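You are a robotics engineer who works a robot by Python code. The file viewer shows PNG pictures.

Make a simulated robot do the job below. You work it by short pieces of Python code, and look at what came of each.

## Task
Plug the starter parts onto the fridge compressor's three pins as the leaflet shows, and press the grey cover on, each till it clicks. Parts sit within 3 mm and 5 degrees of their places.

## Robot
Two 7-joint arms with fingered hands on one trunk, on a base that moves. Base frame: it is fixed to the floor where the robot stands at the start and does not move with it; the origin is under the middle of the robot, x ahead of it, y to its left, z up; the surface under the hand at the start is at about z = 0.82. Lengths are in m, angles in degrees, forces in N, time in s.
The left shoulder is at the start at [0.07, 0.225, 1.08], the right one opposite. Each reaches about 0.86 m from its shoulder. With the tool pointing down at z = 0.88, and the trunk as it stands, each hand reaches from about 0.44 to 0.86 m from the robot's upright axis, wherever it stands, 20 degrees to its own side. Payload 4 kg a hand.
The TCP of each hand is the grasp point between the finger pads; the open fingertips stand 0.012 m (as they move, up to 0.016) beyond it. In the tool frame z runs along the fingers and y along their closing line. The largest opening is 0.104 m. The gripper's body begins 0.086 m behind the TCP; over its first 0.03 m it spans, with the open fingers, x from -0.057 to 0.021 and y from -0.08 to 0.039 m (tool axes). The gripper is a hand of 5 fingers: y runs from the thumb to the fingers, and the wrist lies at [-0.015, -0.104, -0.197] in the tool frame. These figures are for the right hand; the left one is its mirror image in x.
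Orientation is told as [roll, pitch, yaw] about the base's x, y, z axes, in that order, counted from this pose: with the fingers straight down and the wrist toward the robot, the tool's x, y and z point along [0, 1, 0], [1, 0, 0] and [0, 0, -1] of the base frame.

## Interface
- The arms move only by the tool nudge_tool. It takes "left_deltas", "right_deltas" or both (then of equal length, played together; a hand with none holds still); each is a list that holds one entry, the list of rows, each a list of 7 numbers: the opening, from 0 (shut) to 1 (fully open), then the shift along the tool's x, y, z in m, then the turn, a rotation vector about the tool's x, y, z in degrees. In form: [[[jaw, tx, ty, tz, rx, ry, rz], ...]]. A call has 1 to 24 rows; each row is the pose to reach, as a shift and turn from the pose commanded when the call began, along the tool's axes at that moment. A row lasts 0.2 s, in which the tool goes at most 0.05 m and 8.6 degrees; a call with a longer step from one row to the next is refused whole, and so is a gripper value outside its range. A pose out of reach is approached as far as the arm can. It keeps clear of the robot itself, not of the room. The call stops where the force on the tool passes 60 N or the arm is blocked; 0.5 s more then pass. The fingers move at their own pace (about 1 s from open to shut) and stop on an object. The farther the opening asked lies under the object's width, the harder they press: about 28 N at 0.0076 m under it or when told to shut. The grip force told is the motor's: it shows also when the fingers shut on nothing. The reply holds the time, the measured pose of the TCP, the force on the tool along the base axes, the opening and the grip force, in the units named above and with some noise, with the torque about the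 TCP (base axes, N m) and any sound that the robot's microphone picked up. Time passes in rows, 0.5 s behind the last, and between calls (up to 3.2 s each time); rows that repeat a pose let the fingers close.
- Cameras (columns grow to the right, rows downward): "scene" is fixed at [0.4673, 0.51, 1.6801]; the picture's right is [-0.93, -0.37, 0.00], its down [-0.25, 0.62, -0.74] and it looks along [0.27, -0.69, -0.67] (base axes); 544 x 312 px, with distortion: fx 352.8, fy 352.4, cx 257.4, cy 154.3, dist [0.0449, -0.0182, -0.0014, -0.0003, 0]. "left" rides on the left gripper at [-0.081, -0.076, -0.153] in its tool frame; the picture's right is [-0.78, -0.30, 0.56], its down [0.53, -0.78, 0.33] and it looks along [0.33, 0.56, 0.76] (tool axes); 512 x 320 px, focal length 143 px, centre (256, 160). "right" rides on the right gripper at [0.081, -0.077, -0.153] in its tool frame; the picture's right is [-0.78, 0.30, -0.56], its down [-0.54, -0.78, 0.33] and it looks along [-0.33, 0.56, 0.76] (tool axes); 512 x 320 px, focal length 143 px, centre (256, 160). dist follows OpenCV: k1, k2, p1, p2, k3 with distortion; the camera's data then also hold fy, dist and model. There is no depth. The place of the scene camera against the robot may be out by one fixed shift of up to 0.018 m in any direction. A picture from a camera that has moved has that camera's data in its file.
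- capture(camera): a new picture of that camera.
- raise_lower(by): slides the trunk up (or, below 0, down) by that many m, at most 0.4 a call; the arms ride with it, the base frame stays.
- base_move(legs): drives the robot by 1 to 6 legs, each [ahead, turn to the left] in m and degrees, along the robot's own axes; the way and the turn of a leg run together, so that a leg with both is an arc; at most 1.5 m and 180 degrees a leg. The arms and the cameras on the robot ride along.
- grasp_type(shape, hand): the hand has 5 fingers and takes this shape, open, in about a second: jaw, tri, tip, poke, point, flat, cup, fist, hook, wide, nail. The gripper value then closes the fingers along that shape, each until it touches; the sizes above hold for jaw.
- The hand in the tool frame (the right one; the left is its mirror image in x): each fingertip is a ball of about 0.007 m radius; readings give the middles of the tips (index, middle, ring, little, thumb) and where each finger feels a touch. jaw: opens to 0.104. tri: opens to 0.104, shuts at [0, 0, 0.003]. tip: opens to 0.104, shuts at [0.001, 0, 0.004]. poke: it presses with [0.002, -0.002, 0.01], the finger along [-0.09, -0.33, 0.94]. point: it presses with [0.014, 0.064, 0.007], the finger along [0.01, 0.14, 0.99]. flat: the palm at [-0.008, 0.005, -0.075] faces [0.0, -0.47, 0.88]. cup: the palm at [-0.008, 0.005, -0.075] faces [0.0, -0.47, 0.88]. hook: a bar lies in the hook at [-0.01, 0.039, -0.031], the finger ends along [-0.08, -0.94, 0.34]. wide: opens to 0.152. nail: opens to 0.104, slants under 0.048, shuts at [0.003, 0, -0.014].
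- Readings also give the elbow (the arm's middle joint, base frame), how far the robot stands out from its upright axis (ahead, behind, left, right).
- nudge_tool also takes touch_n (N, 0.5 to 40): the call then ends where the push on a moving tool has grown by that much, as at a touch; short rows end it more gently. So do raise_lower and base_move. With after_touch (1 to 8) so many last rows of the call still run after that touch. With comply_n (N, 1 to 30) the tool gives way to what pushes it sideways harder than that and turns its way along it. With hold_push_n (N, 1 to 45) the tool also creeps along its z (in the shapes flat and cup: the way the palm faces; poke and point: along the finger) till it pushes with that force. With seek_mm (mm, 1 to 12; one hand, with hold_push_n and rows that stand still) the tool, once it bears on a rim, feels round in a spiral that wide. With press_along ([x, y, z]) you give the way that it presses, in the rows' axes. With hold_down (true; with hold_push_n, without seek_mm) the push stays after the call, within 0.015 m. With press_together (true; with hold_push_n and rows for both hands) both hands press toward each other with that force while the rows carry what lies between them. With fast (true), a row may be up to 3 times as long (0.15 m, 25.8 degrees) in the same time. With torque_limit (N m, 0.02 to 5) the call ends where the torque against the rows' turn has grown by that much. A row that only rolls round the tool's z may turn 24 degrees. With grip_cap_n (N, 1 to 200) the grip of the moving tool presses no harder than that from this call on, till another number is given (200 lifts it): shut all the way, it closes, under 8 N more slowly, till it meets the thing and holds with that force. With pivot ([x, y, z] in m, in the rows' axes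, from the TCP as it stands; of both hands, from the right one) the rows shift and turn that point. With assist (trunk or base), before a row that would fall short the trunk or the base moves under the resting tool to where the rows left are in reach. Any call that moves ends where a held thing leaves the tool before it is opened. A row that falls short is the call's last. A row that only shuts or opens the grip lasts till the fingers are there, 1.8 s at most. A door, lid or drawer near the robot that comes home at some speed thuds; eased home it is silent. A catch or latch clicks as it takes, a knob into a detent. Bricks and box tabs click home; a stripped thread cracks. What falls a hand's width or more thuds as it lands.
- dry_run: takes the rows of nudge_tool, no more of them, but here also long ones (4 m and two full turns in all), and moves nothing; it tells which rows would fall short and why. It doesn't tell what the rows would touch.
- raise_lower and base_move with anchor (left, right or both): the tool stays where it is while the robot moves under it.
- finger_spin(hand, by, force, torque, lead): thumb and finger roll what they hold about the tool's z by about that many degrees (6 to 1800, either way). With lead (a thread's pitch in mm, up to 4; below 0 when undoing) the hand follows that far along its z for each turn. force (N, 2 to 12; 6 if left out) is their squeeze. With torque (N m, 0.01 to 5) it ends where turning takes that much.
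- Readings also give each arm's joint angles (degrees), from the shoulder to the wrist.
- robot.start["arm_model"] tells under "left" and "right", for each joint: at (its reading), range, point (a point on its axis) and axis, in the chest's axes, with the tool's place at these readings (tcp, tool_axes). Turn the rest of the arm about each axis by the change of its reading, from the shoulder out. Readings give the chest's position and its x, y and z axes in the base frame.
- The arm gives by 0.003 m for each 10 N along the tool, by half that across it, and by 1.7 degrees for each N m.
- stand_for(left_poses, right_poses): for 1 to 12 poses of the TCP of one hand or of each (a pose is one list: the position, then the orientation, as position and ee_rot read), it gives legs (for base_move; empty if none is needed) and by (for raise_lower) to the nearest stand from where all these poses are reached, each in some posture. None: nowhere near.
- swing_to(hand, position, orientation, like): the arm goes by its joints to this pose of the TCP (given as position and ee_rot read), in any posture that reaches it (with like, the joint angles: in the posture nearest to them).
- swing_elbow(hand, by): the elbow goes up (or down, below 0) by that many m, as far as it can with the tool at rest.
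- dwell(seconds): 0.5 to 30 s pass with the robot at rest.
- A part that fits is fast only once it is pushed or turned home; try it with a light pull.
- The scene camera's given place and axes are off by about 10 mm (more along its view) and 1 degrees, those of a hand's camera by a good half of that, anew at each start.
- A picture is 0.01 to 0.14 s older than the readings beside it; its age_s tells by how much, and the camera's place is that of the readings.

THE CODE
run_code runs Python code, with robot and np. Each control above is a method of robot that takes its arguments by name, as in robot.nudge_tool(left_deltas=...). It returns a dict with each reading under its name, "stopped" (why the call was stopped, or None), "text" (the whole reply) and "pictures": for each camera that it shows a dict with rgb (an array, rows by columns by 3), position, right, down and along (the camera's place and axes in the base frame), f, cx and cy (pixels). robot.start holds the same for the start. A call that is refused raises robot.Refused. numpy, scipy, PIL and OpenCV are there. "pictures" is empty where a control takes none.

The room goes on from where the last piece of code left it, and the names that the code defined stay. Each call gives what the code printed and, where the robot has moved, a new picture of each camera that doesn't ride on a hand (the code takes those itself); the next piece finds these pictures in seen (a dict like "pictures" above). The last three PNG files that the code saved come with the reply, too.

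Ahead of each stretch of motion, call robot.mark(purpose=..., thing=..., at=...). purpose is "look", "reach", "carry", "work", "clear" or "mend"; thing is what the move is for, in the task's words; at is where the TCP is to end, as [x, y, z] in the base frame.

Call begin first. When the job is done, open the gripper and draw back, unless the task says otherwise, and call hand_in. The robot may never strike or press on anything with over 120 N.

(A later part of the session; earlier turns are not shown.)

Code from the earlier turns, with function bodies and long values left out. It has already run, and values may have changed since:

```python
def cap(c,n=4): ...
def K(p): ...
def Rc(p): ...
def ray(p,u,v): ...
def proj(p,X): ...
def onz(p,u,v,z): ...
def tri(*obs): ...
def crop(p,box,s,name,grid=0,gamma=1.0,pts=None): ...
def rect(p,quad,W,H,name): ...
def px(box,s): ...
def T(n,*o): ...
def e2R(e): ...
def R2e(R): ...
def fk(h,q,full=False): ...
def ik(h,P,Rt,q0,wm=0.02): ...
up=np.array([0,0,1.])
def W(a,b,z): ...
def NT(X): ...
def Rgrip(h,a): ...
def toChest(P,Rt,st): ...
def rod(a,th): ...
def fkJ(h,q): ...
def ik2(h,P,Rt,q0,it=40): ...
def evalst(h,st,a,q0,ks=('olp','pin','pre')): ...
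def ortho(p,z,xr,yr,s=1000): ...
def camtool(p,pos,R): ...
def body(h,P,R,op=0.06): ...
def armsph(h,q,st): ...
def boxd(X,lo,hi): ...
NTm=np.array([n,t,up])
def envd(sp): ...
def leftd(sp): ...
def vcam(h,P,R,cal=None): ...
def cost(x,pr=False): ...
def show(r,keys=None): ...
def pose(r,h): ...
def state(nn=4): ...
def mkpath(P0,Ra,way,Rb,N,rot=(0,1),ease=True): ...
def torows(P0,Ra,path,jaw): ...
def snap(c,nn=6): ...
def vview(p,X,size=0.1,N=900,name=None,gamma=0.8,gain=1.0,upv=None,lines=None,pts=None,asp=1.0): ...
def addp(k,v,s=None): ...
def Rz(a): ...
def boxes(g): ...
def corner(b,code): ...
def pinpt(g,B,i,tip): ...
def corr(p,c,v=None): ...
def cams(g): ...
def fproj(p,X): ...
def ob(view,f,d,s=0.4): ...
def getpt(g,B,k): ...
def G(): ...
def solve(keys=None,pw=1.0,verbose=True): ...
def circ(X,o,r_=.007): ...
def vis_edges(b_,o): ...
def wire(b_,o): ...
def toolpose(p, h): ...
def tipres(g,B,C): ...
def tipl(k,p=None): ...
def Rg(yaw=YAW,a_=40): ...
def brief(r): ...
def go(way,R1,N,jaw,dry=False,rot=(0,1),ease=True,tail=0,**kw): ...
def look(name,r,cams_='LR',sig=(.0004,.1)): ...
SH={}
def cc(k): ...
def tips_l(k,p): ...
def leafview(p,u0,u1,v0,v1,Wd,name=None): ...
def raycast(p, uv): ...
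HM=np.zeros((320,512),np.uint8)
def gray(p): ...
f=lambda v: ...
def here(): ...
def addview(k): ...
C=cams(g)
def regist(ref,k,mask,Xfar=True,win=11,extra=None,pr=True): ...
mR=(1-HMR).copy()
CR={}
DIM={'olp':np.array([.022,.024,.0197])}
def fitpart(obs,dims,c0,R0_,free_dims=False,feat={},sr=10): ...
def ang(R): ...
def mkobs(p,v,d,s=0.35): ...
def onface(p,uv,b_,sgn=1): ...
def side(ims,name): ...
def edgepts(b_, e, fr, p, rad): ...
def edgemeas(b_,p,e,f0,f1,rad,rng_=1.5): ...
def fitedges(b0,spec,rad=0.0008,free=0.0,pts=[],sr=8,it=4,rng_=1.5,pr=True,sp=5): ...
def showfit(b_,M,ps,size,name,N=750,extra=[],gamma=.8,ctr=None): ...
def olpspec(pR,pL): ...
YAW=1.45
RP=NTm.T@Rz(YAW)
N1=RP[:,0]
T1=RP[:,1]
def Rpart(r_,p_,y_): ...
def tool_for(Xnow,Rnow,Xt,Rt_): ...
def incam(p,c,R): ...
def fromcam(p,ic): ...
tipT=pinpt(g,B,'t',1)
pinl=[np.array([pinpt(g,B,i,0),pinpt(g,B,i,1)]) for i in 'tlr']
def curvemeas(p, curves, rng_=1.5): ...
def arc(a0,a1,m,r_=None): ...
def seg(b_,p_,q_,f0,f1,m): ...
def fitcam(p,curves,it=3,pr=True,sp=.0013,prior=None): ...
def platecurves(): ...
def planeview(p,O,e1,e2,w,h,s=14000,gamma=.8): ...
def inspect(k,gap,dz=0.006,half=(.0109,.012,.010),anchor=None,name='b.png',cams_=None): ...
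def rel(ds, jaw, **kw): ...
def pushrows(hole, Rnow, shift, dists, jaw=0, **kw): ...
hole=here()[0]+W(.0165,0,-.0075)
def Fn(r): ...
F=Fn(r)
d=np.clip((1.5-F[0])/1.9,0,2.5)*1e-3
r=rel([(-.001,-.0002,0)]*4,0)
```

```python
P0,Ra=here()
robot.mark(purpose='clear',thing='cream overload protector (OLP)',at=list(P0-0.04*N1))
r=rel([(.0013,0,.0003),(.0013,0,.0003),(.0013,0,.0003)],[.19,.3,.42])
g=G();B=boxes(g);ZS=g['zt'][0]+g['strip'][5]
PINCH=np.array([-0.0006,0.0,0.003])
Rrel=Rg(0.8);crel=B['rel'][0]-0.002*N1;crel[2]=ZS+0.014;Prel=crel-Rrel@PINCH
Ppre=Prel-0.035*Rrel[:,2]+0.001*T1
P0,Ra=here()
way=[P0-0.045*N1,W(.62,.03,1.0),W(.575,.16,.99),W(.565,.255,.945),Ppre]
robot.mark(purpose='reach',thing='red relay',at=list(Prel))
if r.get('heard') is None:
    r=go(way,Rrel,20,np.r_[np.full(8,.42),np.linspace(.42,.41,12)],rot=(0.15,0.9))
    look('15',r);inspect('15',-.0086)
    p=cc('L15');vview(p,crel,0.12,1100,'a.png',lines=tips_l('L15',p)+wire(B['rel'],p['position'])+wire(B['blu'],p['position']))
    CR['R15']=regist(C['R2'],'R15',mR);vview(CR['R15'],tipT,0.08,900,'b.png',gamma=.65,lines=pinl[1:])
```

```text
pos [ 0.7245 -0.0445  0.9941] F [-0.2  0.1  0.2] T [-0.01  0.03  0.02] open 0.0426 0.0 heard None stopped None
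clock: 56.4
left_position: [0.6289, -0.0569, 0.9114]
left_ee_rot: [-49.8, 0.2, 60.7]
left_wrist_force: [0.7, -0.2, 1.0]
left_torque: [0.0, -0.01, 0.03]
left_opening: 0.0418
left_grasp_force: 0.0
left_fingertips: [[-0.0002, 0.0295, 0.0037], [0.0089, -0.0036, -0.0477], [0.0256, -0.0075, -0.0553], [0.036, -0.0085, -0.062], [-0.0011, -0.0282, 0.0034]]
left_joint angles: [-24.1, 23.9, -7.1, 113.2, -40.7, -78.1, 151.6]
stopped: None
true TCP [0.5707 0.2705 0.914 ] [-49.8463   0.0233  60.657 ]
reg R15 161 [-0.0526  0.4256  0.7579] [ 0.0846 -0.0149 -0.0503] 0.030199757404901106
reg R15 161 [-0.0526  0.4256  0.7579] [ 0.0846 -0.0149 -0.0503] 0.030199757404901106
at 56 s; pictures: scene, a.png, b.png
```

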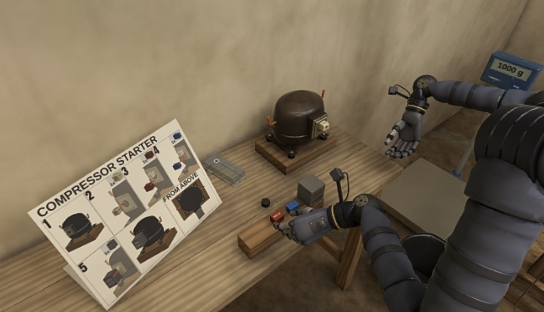

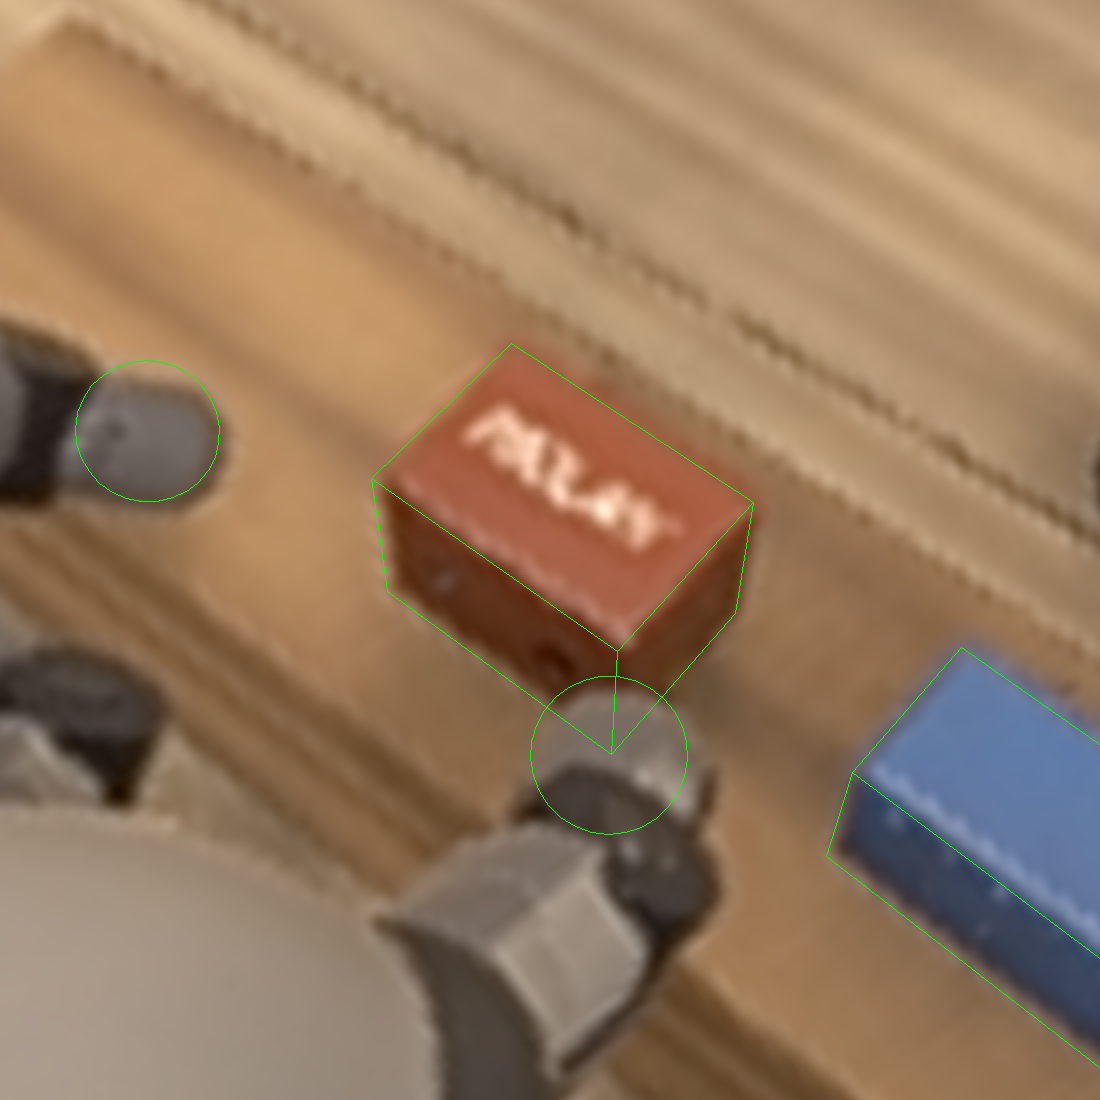

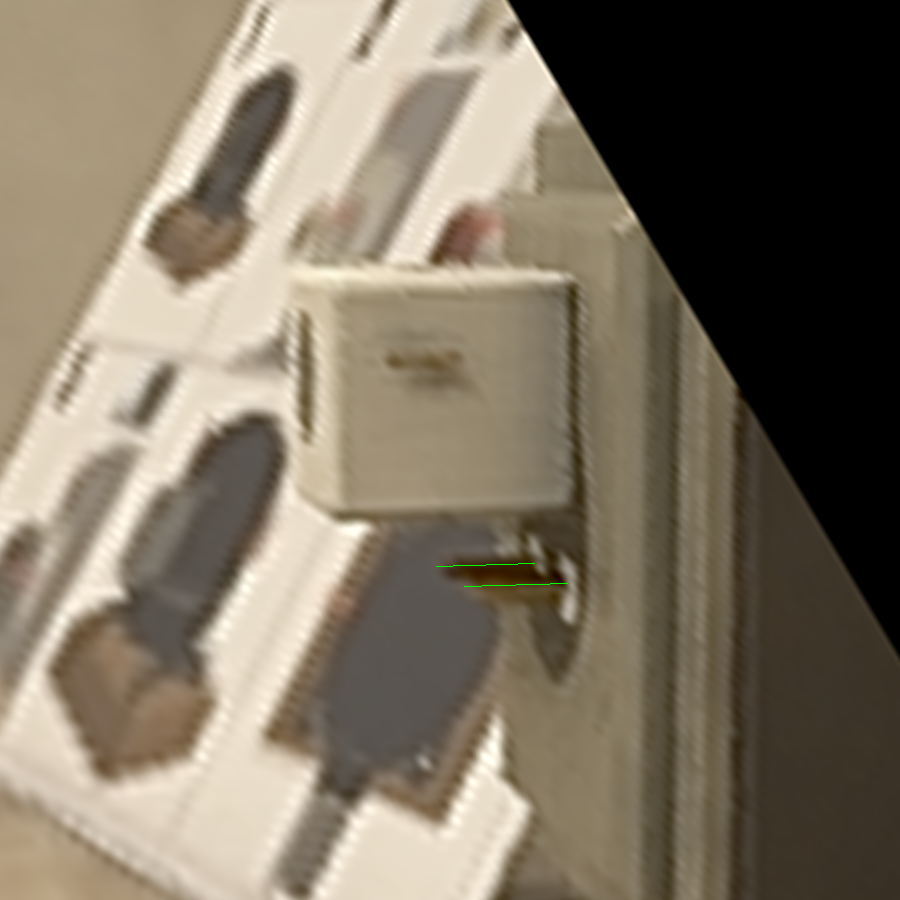

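```python
def toolgrid(k,p,name=None,size=0.13,ctr=(0,-.03,-.03),N=850,gamma=.6):
    P,R=toolpose(SH[k],'L');L=[]
    for y in (-.02,-.03,-.04,-.05,-.06): L.append(np.array([P+R@[0,y,0.01],P+R@[0,y,-.07]]))
    for z in (0.01,0,-.01,-.02,-.03,-.04,-.05,-.06,-.07): L.append(np.array([P+R@[0,-.02,z],P+R@[0,-.06,z]]))
    return vview(p,P+R@np.array(ctr),size,N,name,lines=L,gamma=gamma)['im']
side([toolgrid('L5',CR['L5']),toolgrid('L5',CR['R5'])],'a.png')
side([toolgrid('L11',CR['L11']),toolgrid('L11',CR['R11'])],'b.png')
S15=snap('scene');cS=corr(S15,G()['cS'])
side([toolgrid('L15',cc('L15')),toolgrid('L15',cS,size=.2)],'c.png')
```

```text
at 56 s; pictures: a.png, b.png, c.png
```

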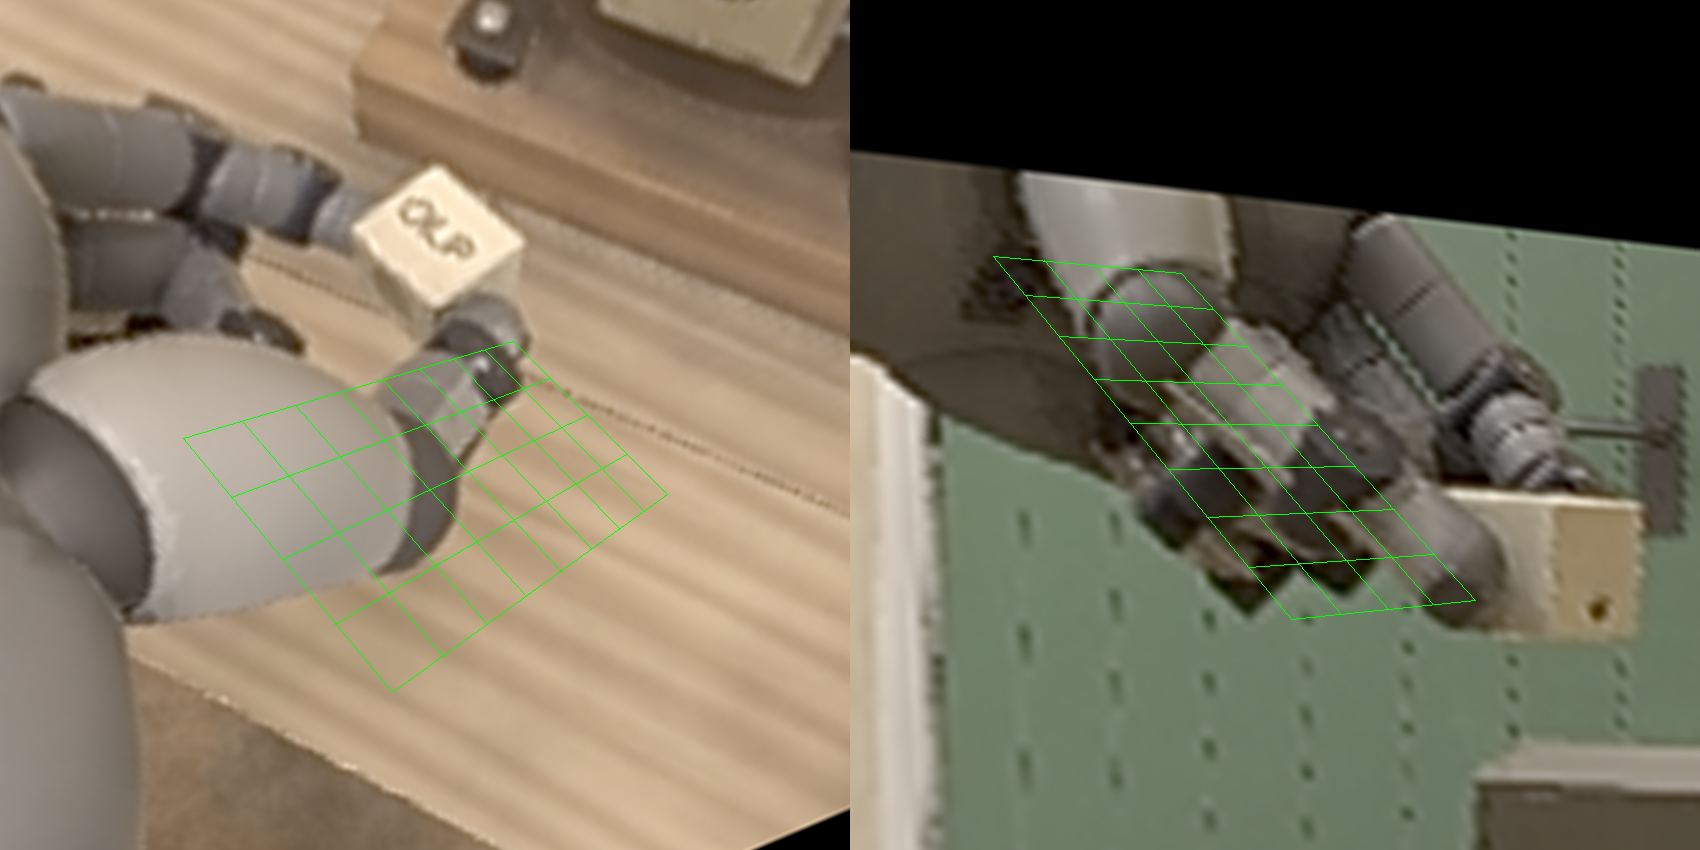

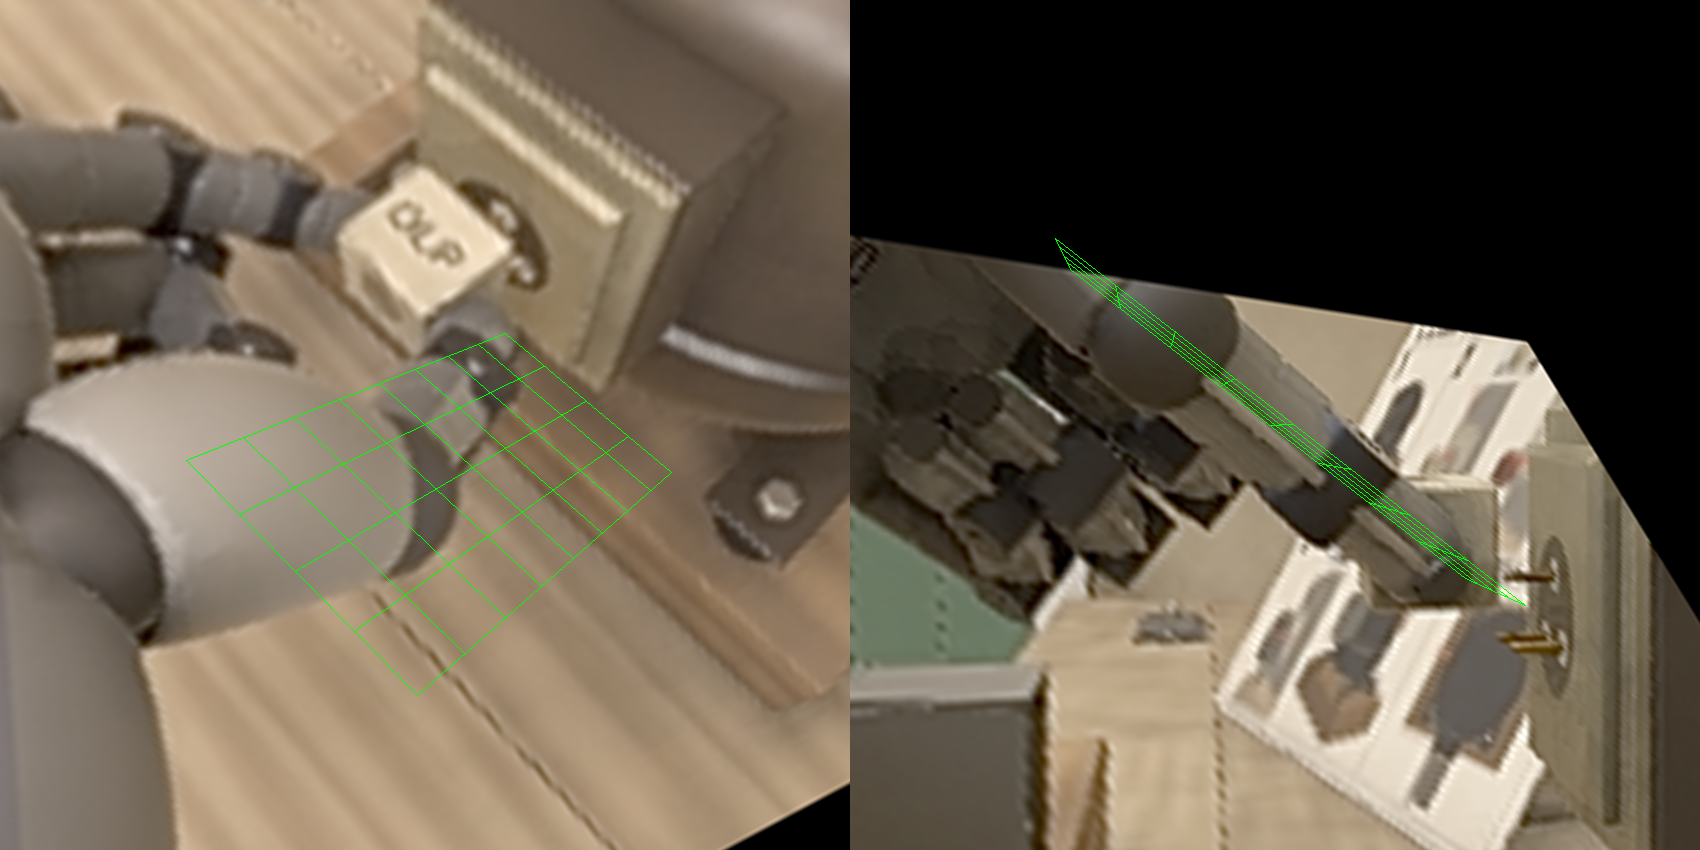

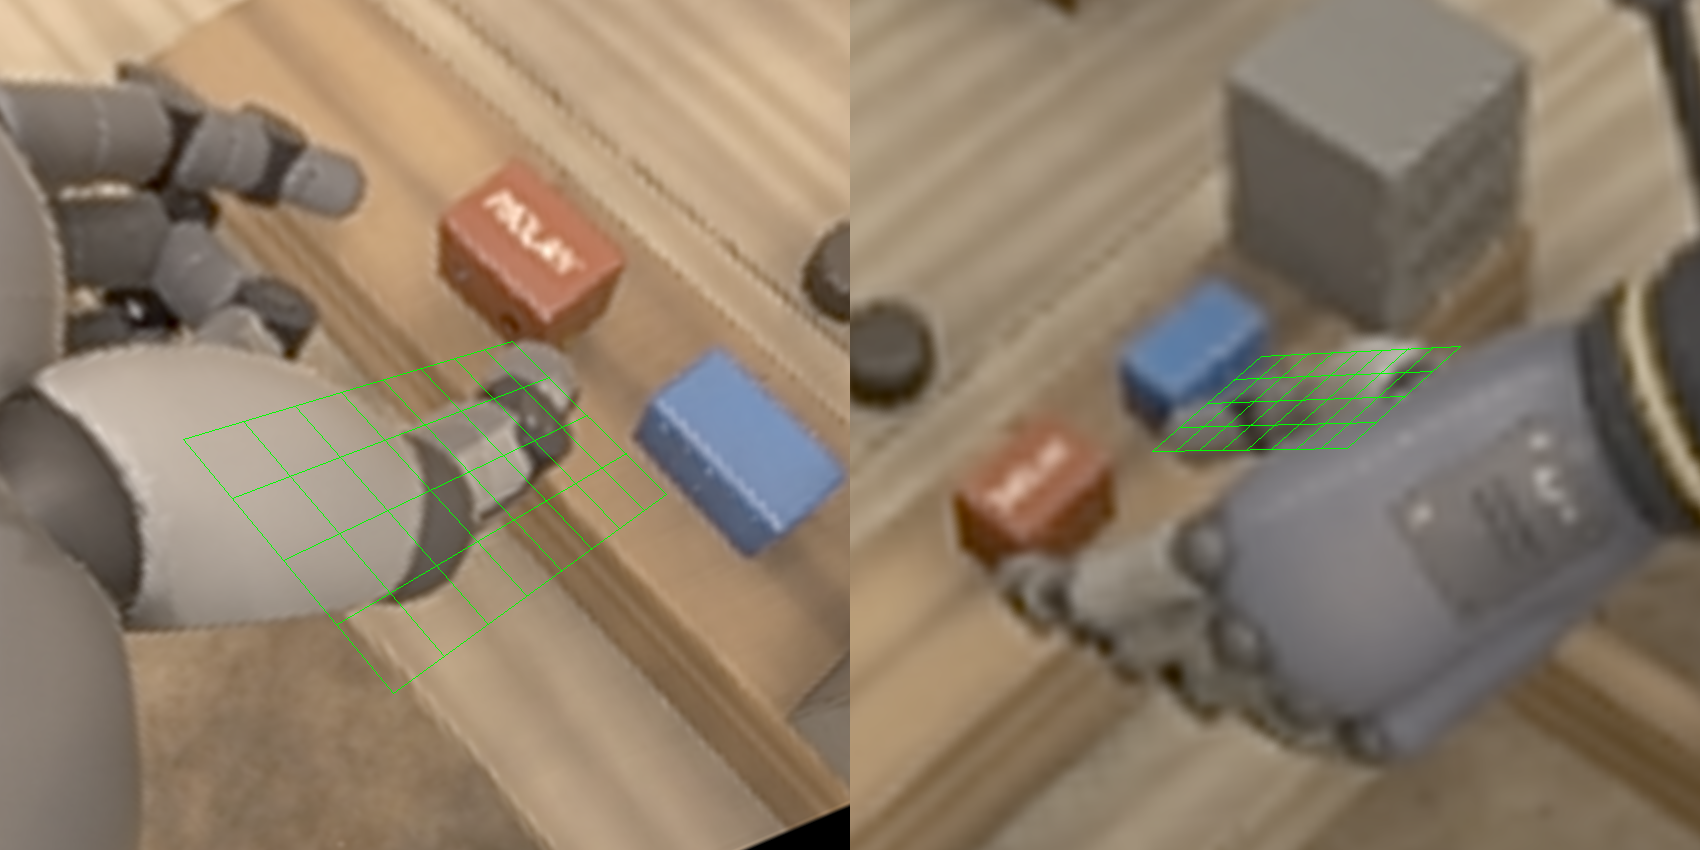

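```python
Pq=Prel+0.0011*N1-0.0002*T1
r=go([Pq],Rrel,5,[.42]*5+[.36,.31,.2,0,0],tail=5,grip_cap_n=18)
look('16',r,'L')
p=cc('L16');vview(p,crel,0.10,1000,'a.png',lines=tips_l('L16',p)+wire(B['rel'],p['position'])+wire(B['blu'],p['position']))
```

```text
clock: 59.5
left_position: [0.6516, -0.0713, 0.8907]
left_ee_rot: [-49.8, 0.2, 60.1]
left_wrist_force: [0.1, -0.4, 0.5]
left_mean force: [-0.39, -0.07, 0.04]
left_torque: [0.03, -0.02, -0.01]
left_opening: 0.03
left_grasp_force: 18.5
left_fingertips: [[0.0013, 0.0213, 0.0034], [0.0076, -0.004, -0.0566], [0.025, -0.0055, -0.0634], [0.0364, -0.0065, -0.0677], [-0.0002, -0.022, 0.003]]
left_touch: [[0.0001, 0.0166, 0.0039], -, -, -, [-0.0003, -0.0175, 0.0018]]
left_joint angles: [-19.2, 23.1, -7.7, 105.8, -40.6, -74.5, 152.2]
stopped: None
true TCP [0.5979 0.2692 0.8918] [-49.8374   0.099   60.2035]
at 60 s; pictures: scene, a.png
```

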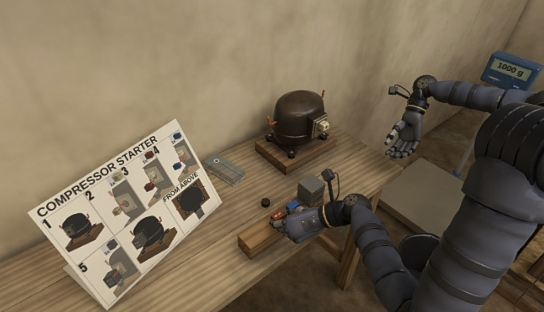

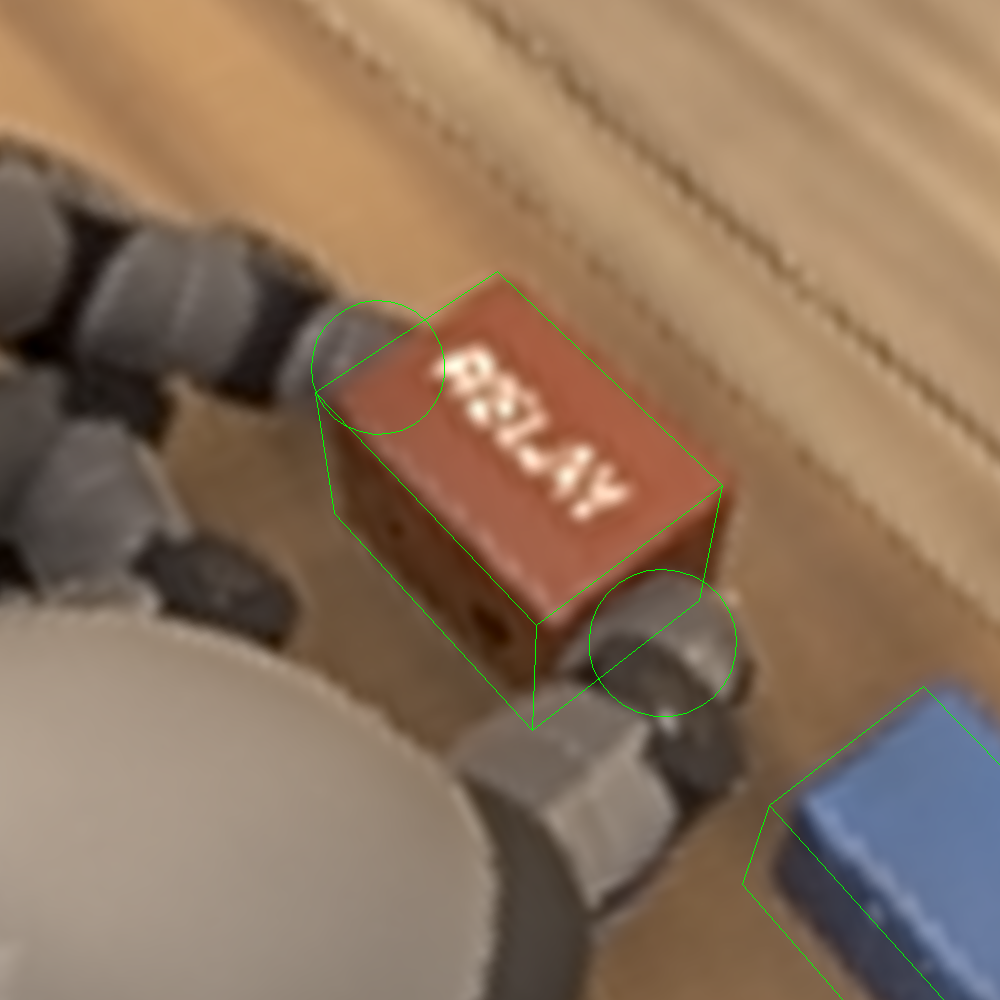

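```python
P0,_=here()
way=[P0+W(-.002,.001,.035),W(.582,.215,.98),W(.59,.10,.992),W(.62,-.008,.978)]
robot.mark(purpose='carry',thing='red relay to the two lower pins',at=list(pinpt(g,B,'l',0)+W(-.016,-.0065,-.002)))
r=go(way,Rg(-22),18,0,rot=(0.3,1))
look('17',r)
CR['R17']=regist(C['R2'],'R17',mR)
mL=(1-HM).copy()
CR['L17']=regist(C['L5'],'L17',mL)
P17,_=toolpose(SH['L17'],'L')
vR17=vview(CR['R17'],P17+W(.005,0,-.004),0.06,900,'a.png',gamma=0.6);vL17=vview(CR['L17'],P17+W(.004,0,-.002),0.06,900,'b.png',gamma=0.8)
p=CR['L17'];vview(p,B['boss'][0],0.11,900,'c.png',gamma=0.7,lines=wire(B['plate'],p['position'])+pinl[1:])
```

```text
clock: 63.7
left_position: [0.5285, -0.3213, 0.9768]
left_ee_rot: [-50.1, -0.2, 37.5]
left_wrist_force: [0.2, 0.3, 1.0]
left_torque: [-0.01, 0.01, -0.01]
left_opening: 0.0301
left_grasp_force: 17.8
left_fingertips: [[0.0013, 0.0213, 0.0034], [0.0072, -0.0033, -0.0593], [0.0252, -0.0045, -0.0652], [0.0364, -0.0054, -0.0696], [0.0013, -0.0224, 0.0018]]
left_touch: [[0.0001, 0.017, 0.003], -, -, -, [0.0001, -0.0175, 0.0029]]
left_joint angles: [3.8, 12.1, -37.2, 108.7, -45.7, -89.5, 136.4]
stopped: None
true TCP [ 0.6177 -0.0085  0.9767] [-50.0682  -0.0911  37.485 ]
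reg R17 154 [-0.1309  0.2052  0.7251] [ 0.0959  0.0004 -0.038 ] 0.04432351713668936
reg L17 278 [ 0.2829 -1.6045  0.2592] [-0.0589 -0.0793 -0.1106] 0.08486741533593545
at 64 s; pictures: scene, a.png, b.png, c.png
```

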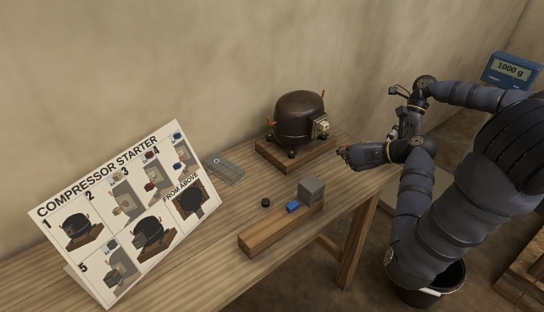

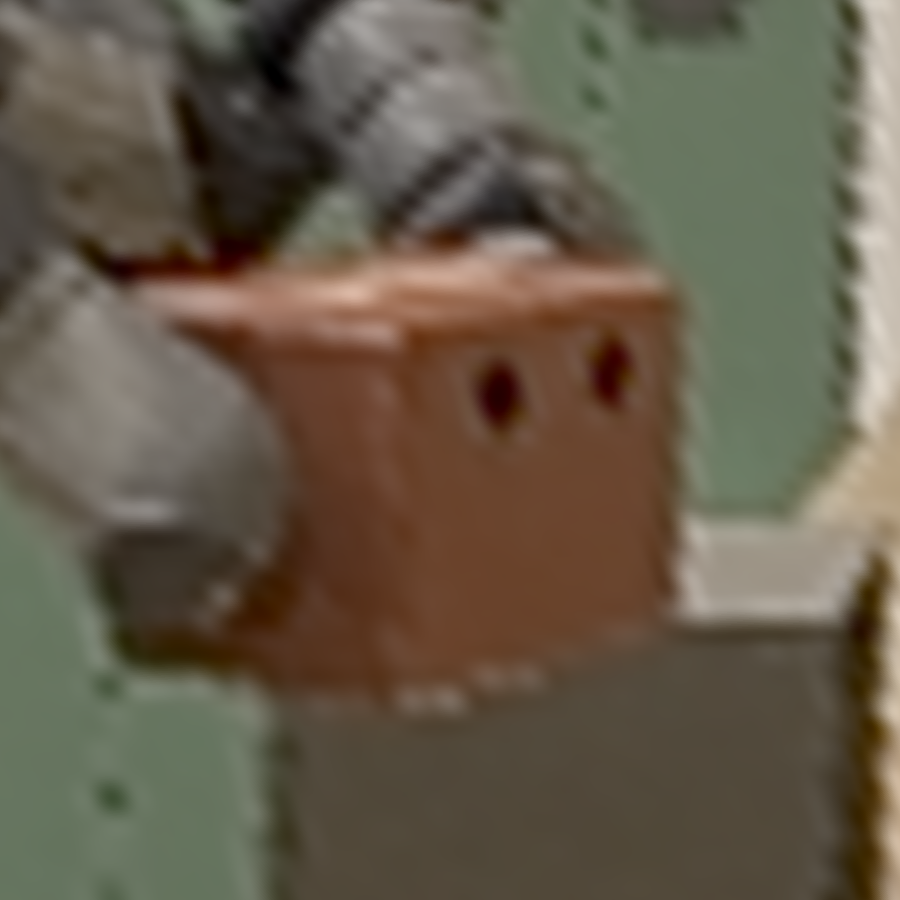

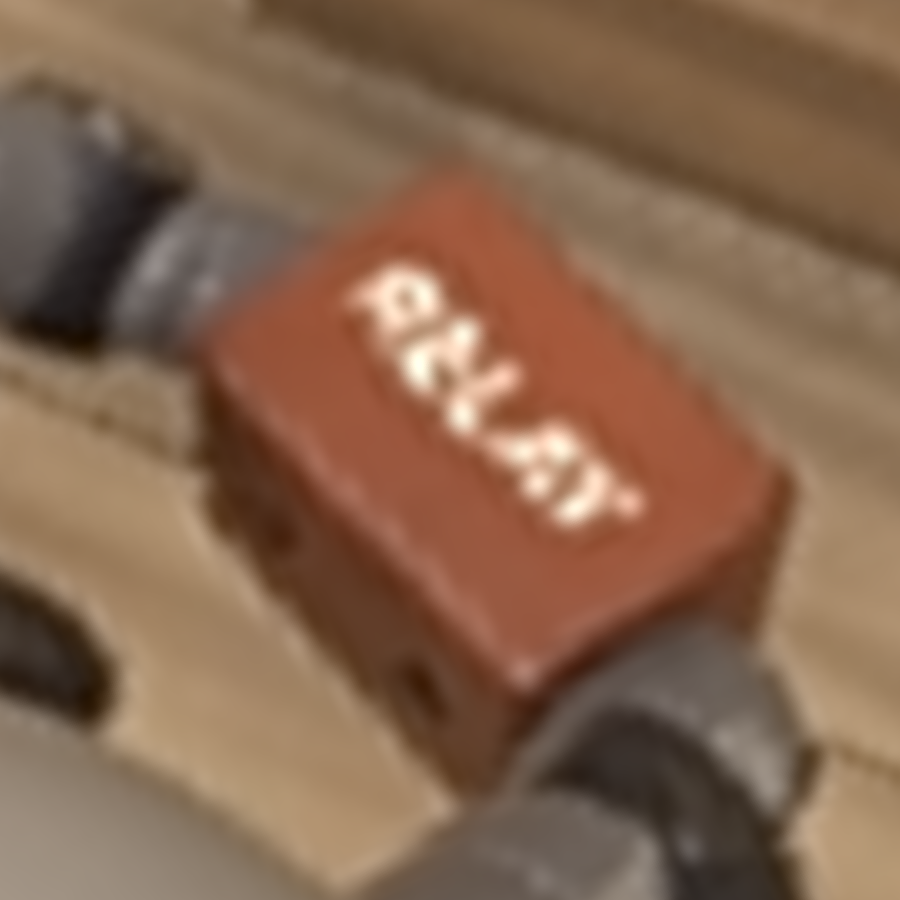

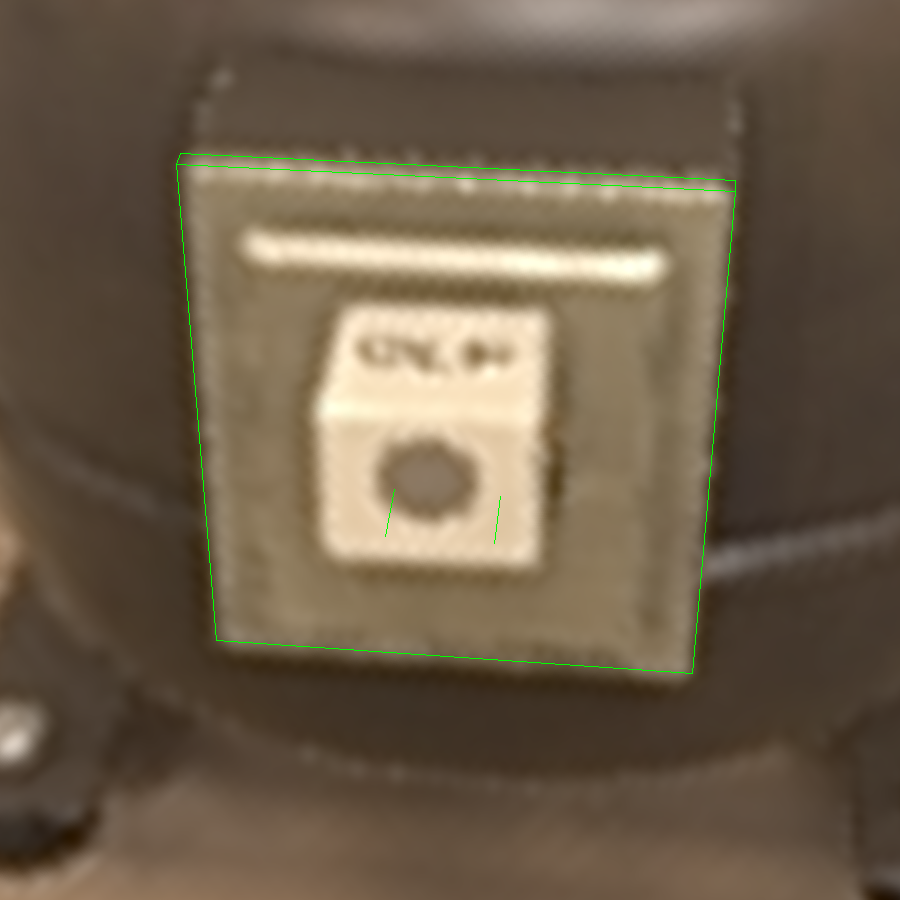

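```python
DIM['rel']=np.array([.0235,.034,.024])
obs=mkobs(CR['R17'],vR17,{'tfr':(400,338),'tfl':(683,283),'bfl':(684,620),'bfr':(400,714)},.4)+mkobs(CR['L17'],vL17,{'tfl':(458,157),'tfr':(800,478),'tnr':(524,697),'tnl':(192,345),'bnl':(205,505)},.4)
b17=fitpart(obs,DIM['rel'],P17+W(.004,0,-.004),NTm.T@Rz(-22),True)
print([onface(CR['R17'],vR17['back'](*q),b17) for q in [(498,395),(609,372)]])
spec=[(CR['R17'],['fl',('bf',.1,.9),('br',.1,.5)]),(CR['L17'],['tn','tf','tl',('tr',.1,.9),('fr',.4,.9),('bn',.2,.9),('nl',.1,.7)])]
hp=[(CR['R17'],np.array([.0118,s*.0065,.0078]),np.array(vR17['back'](*q)),.2) for s,q in [(-1,(498,395)),(1,(609,372))]]
b17e,M=fitedges(b17,spec,free=.4,sr=3,rad=.001)
print([onface(CR['R17'],vR17['back'](*q),b17e) for q in [(498,395),(609,372)]])
showfit(b17e,M,[CR['R17'],CR['L17']],0.06,'a.png',N=800)
bo=(tipT+(.0088-.0109)*N1+.0055*up,RP,np.array([.0218,.024,.020]))
bo,M=fitedges(bo,[(CR['R17'],['tr','br','fr',('nl',.1,.9),'bn']),(CR['L17'],['tf','tl','tr','nl','nr','bn','tn'])],free=.3,sr=4)
print(RP.T@(bo[0]-tipT))
showfit(bo,M,[CR['R17'],CR['L17']],0.05,'b.png',N=800,extra=pinl[1:])
```

```text
centre [ 0.6206 -0.0117  0.9717] roll,pitch(nose down +),yaw [  1.1    0.75 -22.07] dims [0.0229 0.0336 0.0236] sd [0.32 0.32 0.35 1.18 0.85 0.67] res 1.84
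[array([ 0.0114, -0.0063,  0.0069]), array([0.0114, 0.0067, 0.0068])]
centre [ 0.6202 -0.0118  0.9726] r,p,y [  0.9    0.32 -21.9 ] dims [0.0236 0.0336 0.0241] sd [0.13 0.09 0.17 0.51 0.59 0.39] n 36 rms 0.85
[array([ 0.0118, -0.0062,  0.0058]), array([0.0118, 0.0069, 0.0058])]
centre [ 0.7313 -0.0282  0.9923] r,p,y [-0.85 -1.18 -1.29] dims [0.0218 0.0243 0.0194] sd [0.08 0.1  0.08 0.39 0.34 0.49] n 50 rms 1.09
[-0.0017 -0.0005  0.0057]
at 64 s; pictures: a.png, b.png
```

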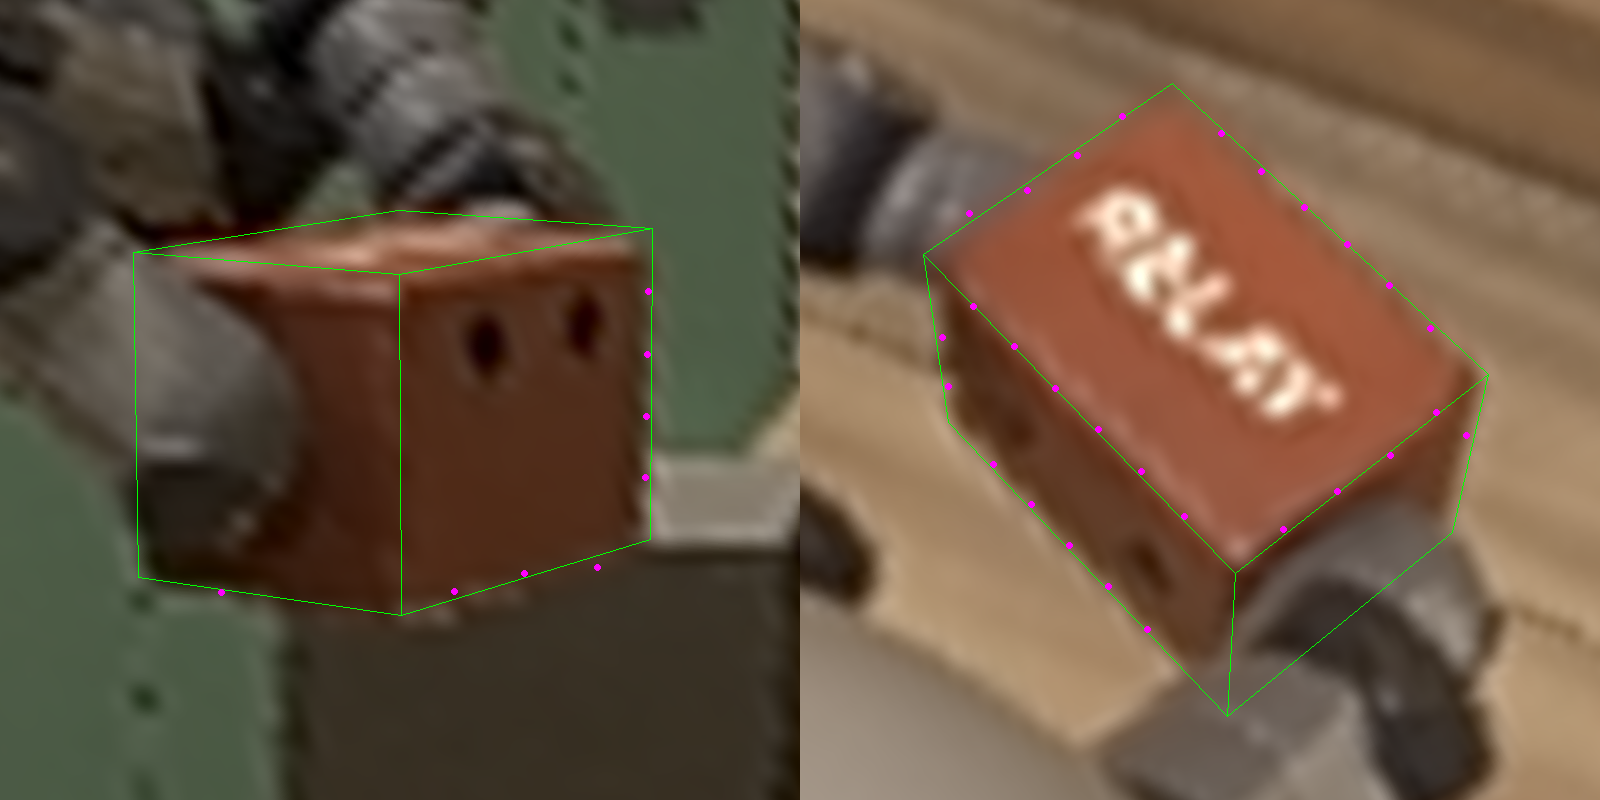

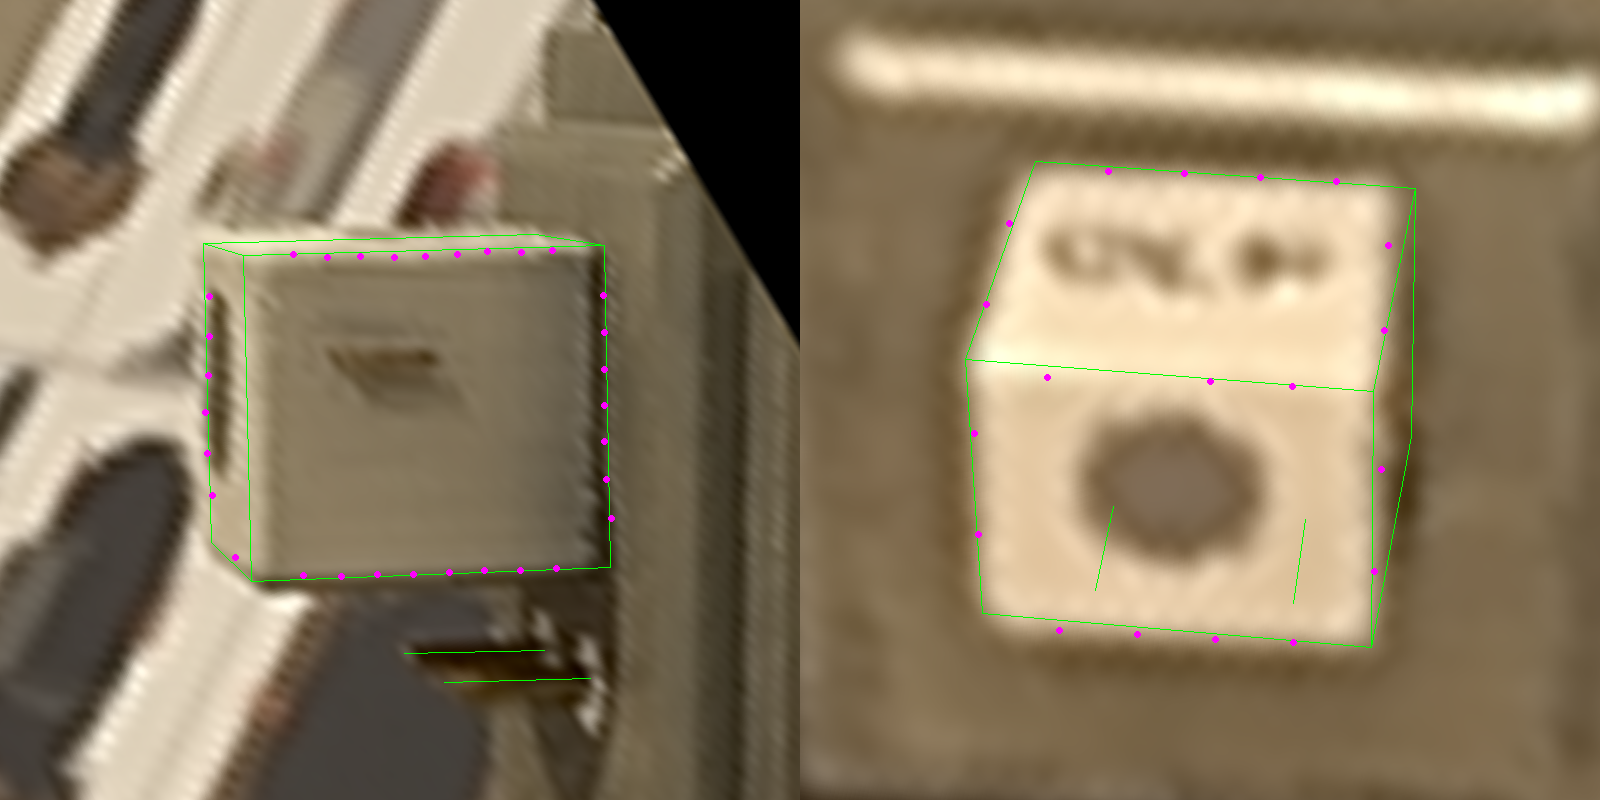

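```python
tipLow=(pinpt(g,B,'l',1)+pinpt(g,B,'r',1))/2-0.0004*up
hm=np.mean([onface(CR['R17'],vR17['back'](*q),b17) for q in [(498,395),(609,372)]],0);hole17=b17[0]+b17[1]@hm
R17p=Rpart(1.0,.5,-22.0)
Pt,Rt=tool_for(hole17,R17p,tipLow-0.0035*N1-0.0011*up,RP);print(NT(Pt),R2e(Rt))
r=go([Pt-0.04*N1+0.001*T1,Pt],Rt,11,0,rot=(0,0.65))
look('18',r)
inspect('18',.0035,dz=-.0068-.0011,half=(.0116,.017,.0118),anchor=tipLow)
p=CR['L18'];b18=(tipLow-(.0035+.0116)*N1-.0079*up,RP,np.array([.0232,.0338,.0236]))
bo=(tipT+(.0088-.0109)*N1+.0055*up,RP,np.array([.0218,.024,.020]))
vview(p,tipLow-.008*N1,0.09,1000,'a.png',lines=wire(b18,p['position'])+wire(bo,p['position'])+wire(B['plate'],p['position']))
```

```text
[ 0.7141 -0.0263  0.972 ] [-50.5684   0.9088  60.9358]
clock: 66.2
left_position: [0.6018, -0.3855, 0.9702]
left_ee_rot: [-50.6, 1.1, 60.8]
left_wrist_force: [0.2, 0.8, -0.8]
left_torque: [0.03, -0.03, -0.03]
left_opening: 0.0301
left_grasp_force: 17.6
left_fingertips: [[0.0013, 0.0213, 0.0034], [0.0072, -0.0033, -0.0593], [0.0252, -0.0045, -0.0652], [0.0364, -0.0054, -0.0696], [0.0013, -0.0224, 0.0018]]
left_touch: [[0.0002, 0.0168, 0.0027], -, -, -, [0.0008, -0.0169, 0.0028]]
left_joint angles: [24.7, -1.9, -32.0, 75.3, -48.0, -97.7, 150.7]
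stopped: None
true TCP [ 0.7139 -0.0271  0.9712] [-50.6494   1.0782  60.7103]
reg R18 98 [-0.3557 -0.089   0.701 ] [ 0.1083  0.0285 -0.0335] 0.05595102291323428
at 66 s; pictures: scene, b.png, a.png
```

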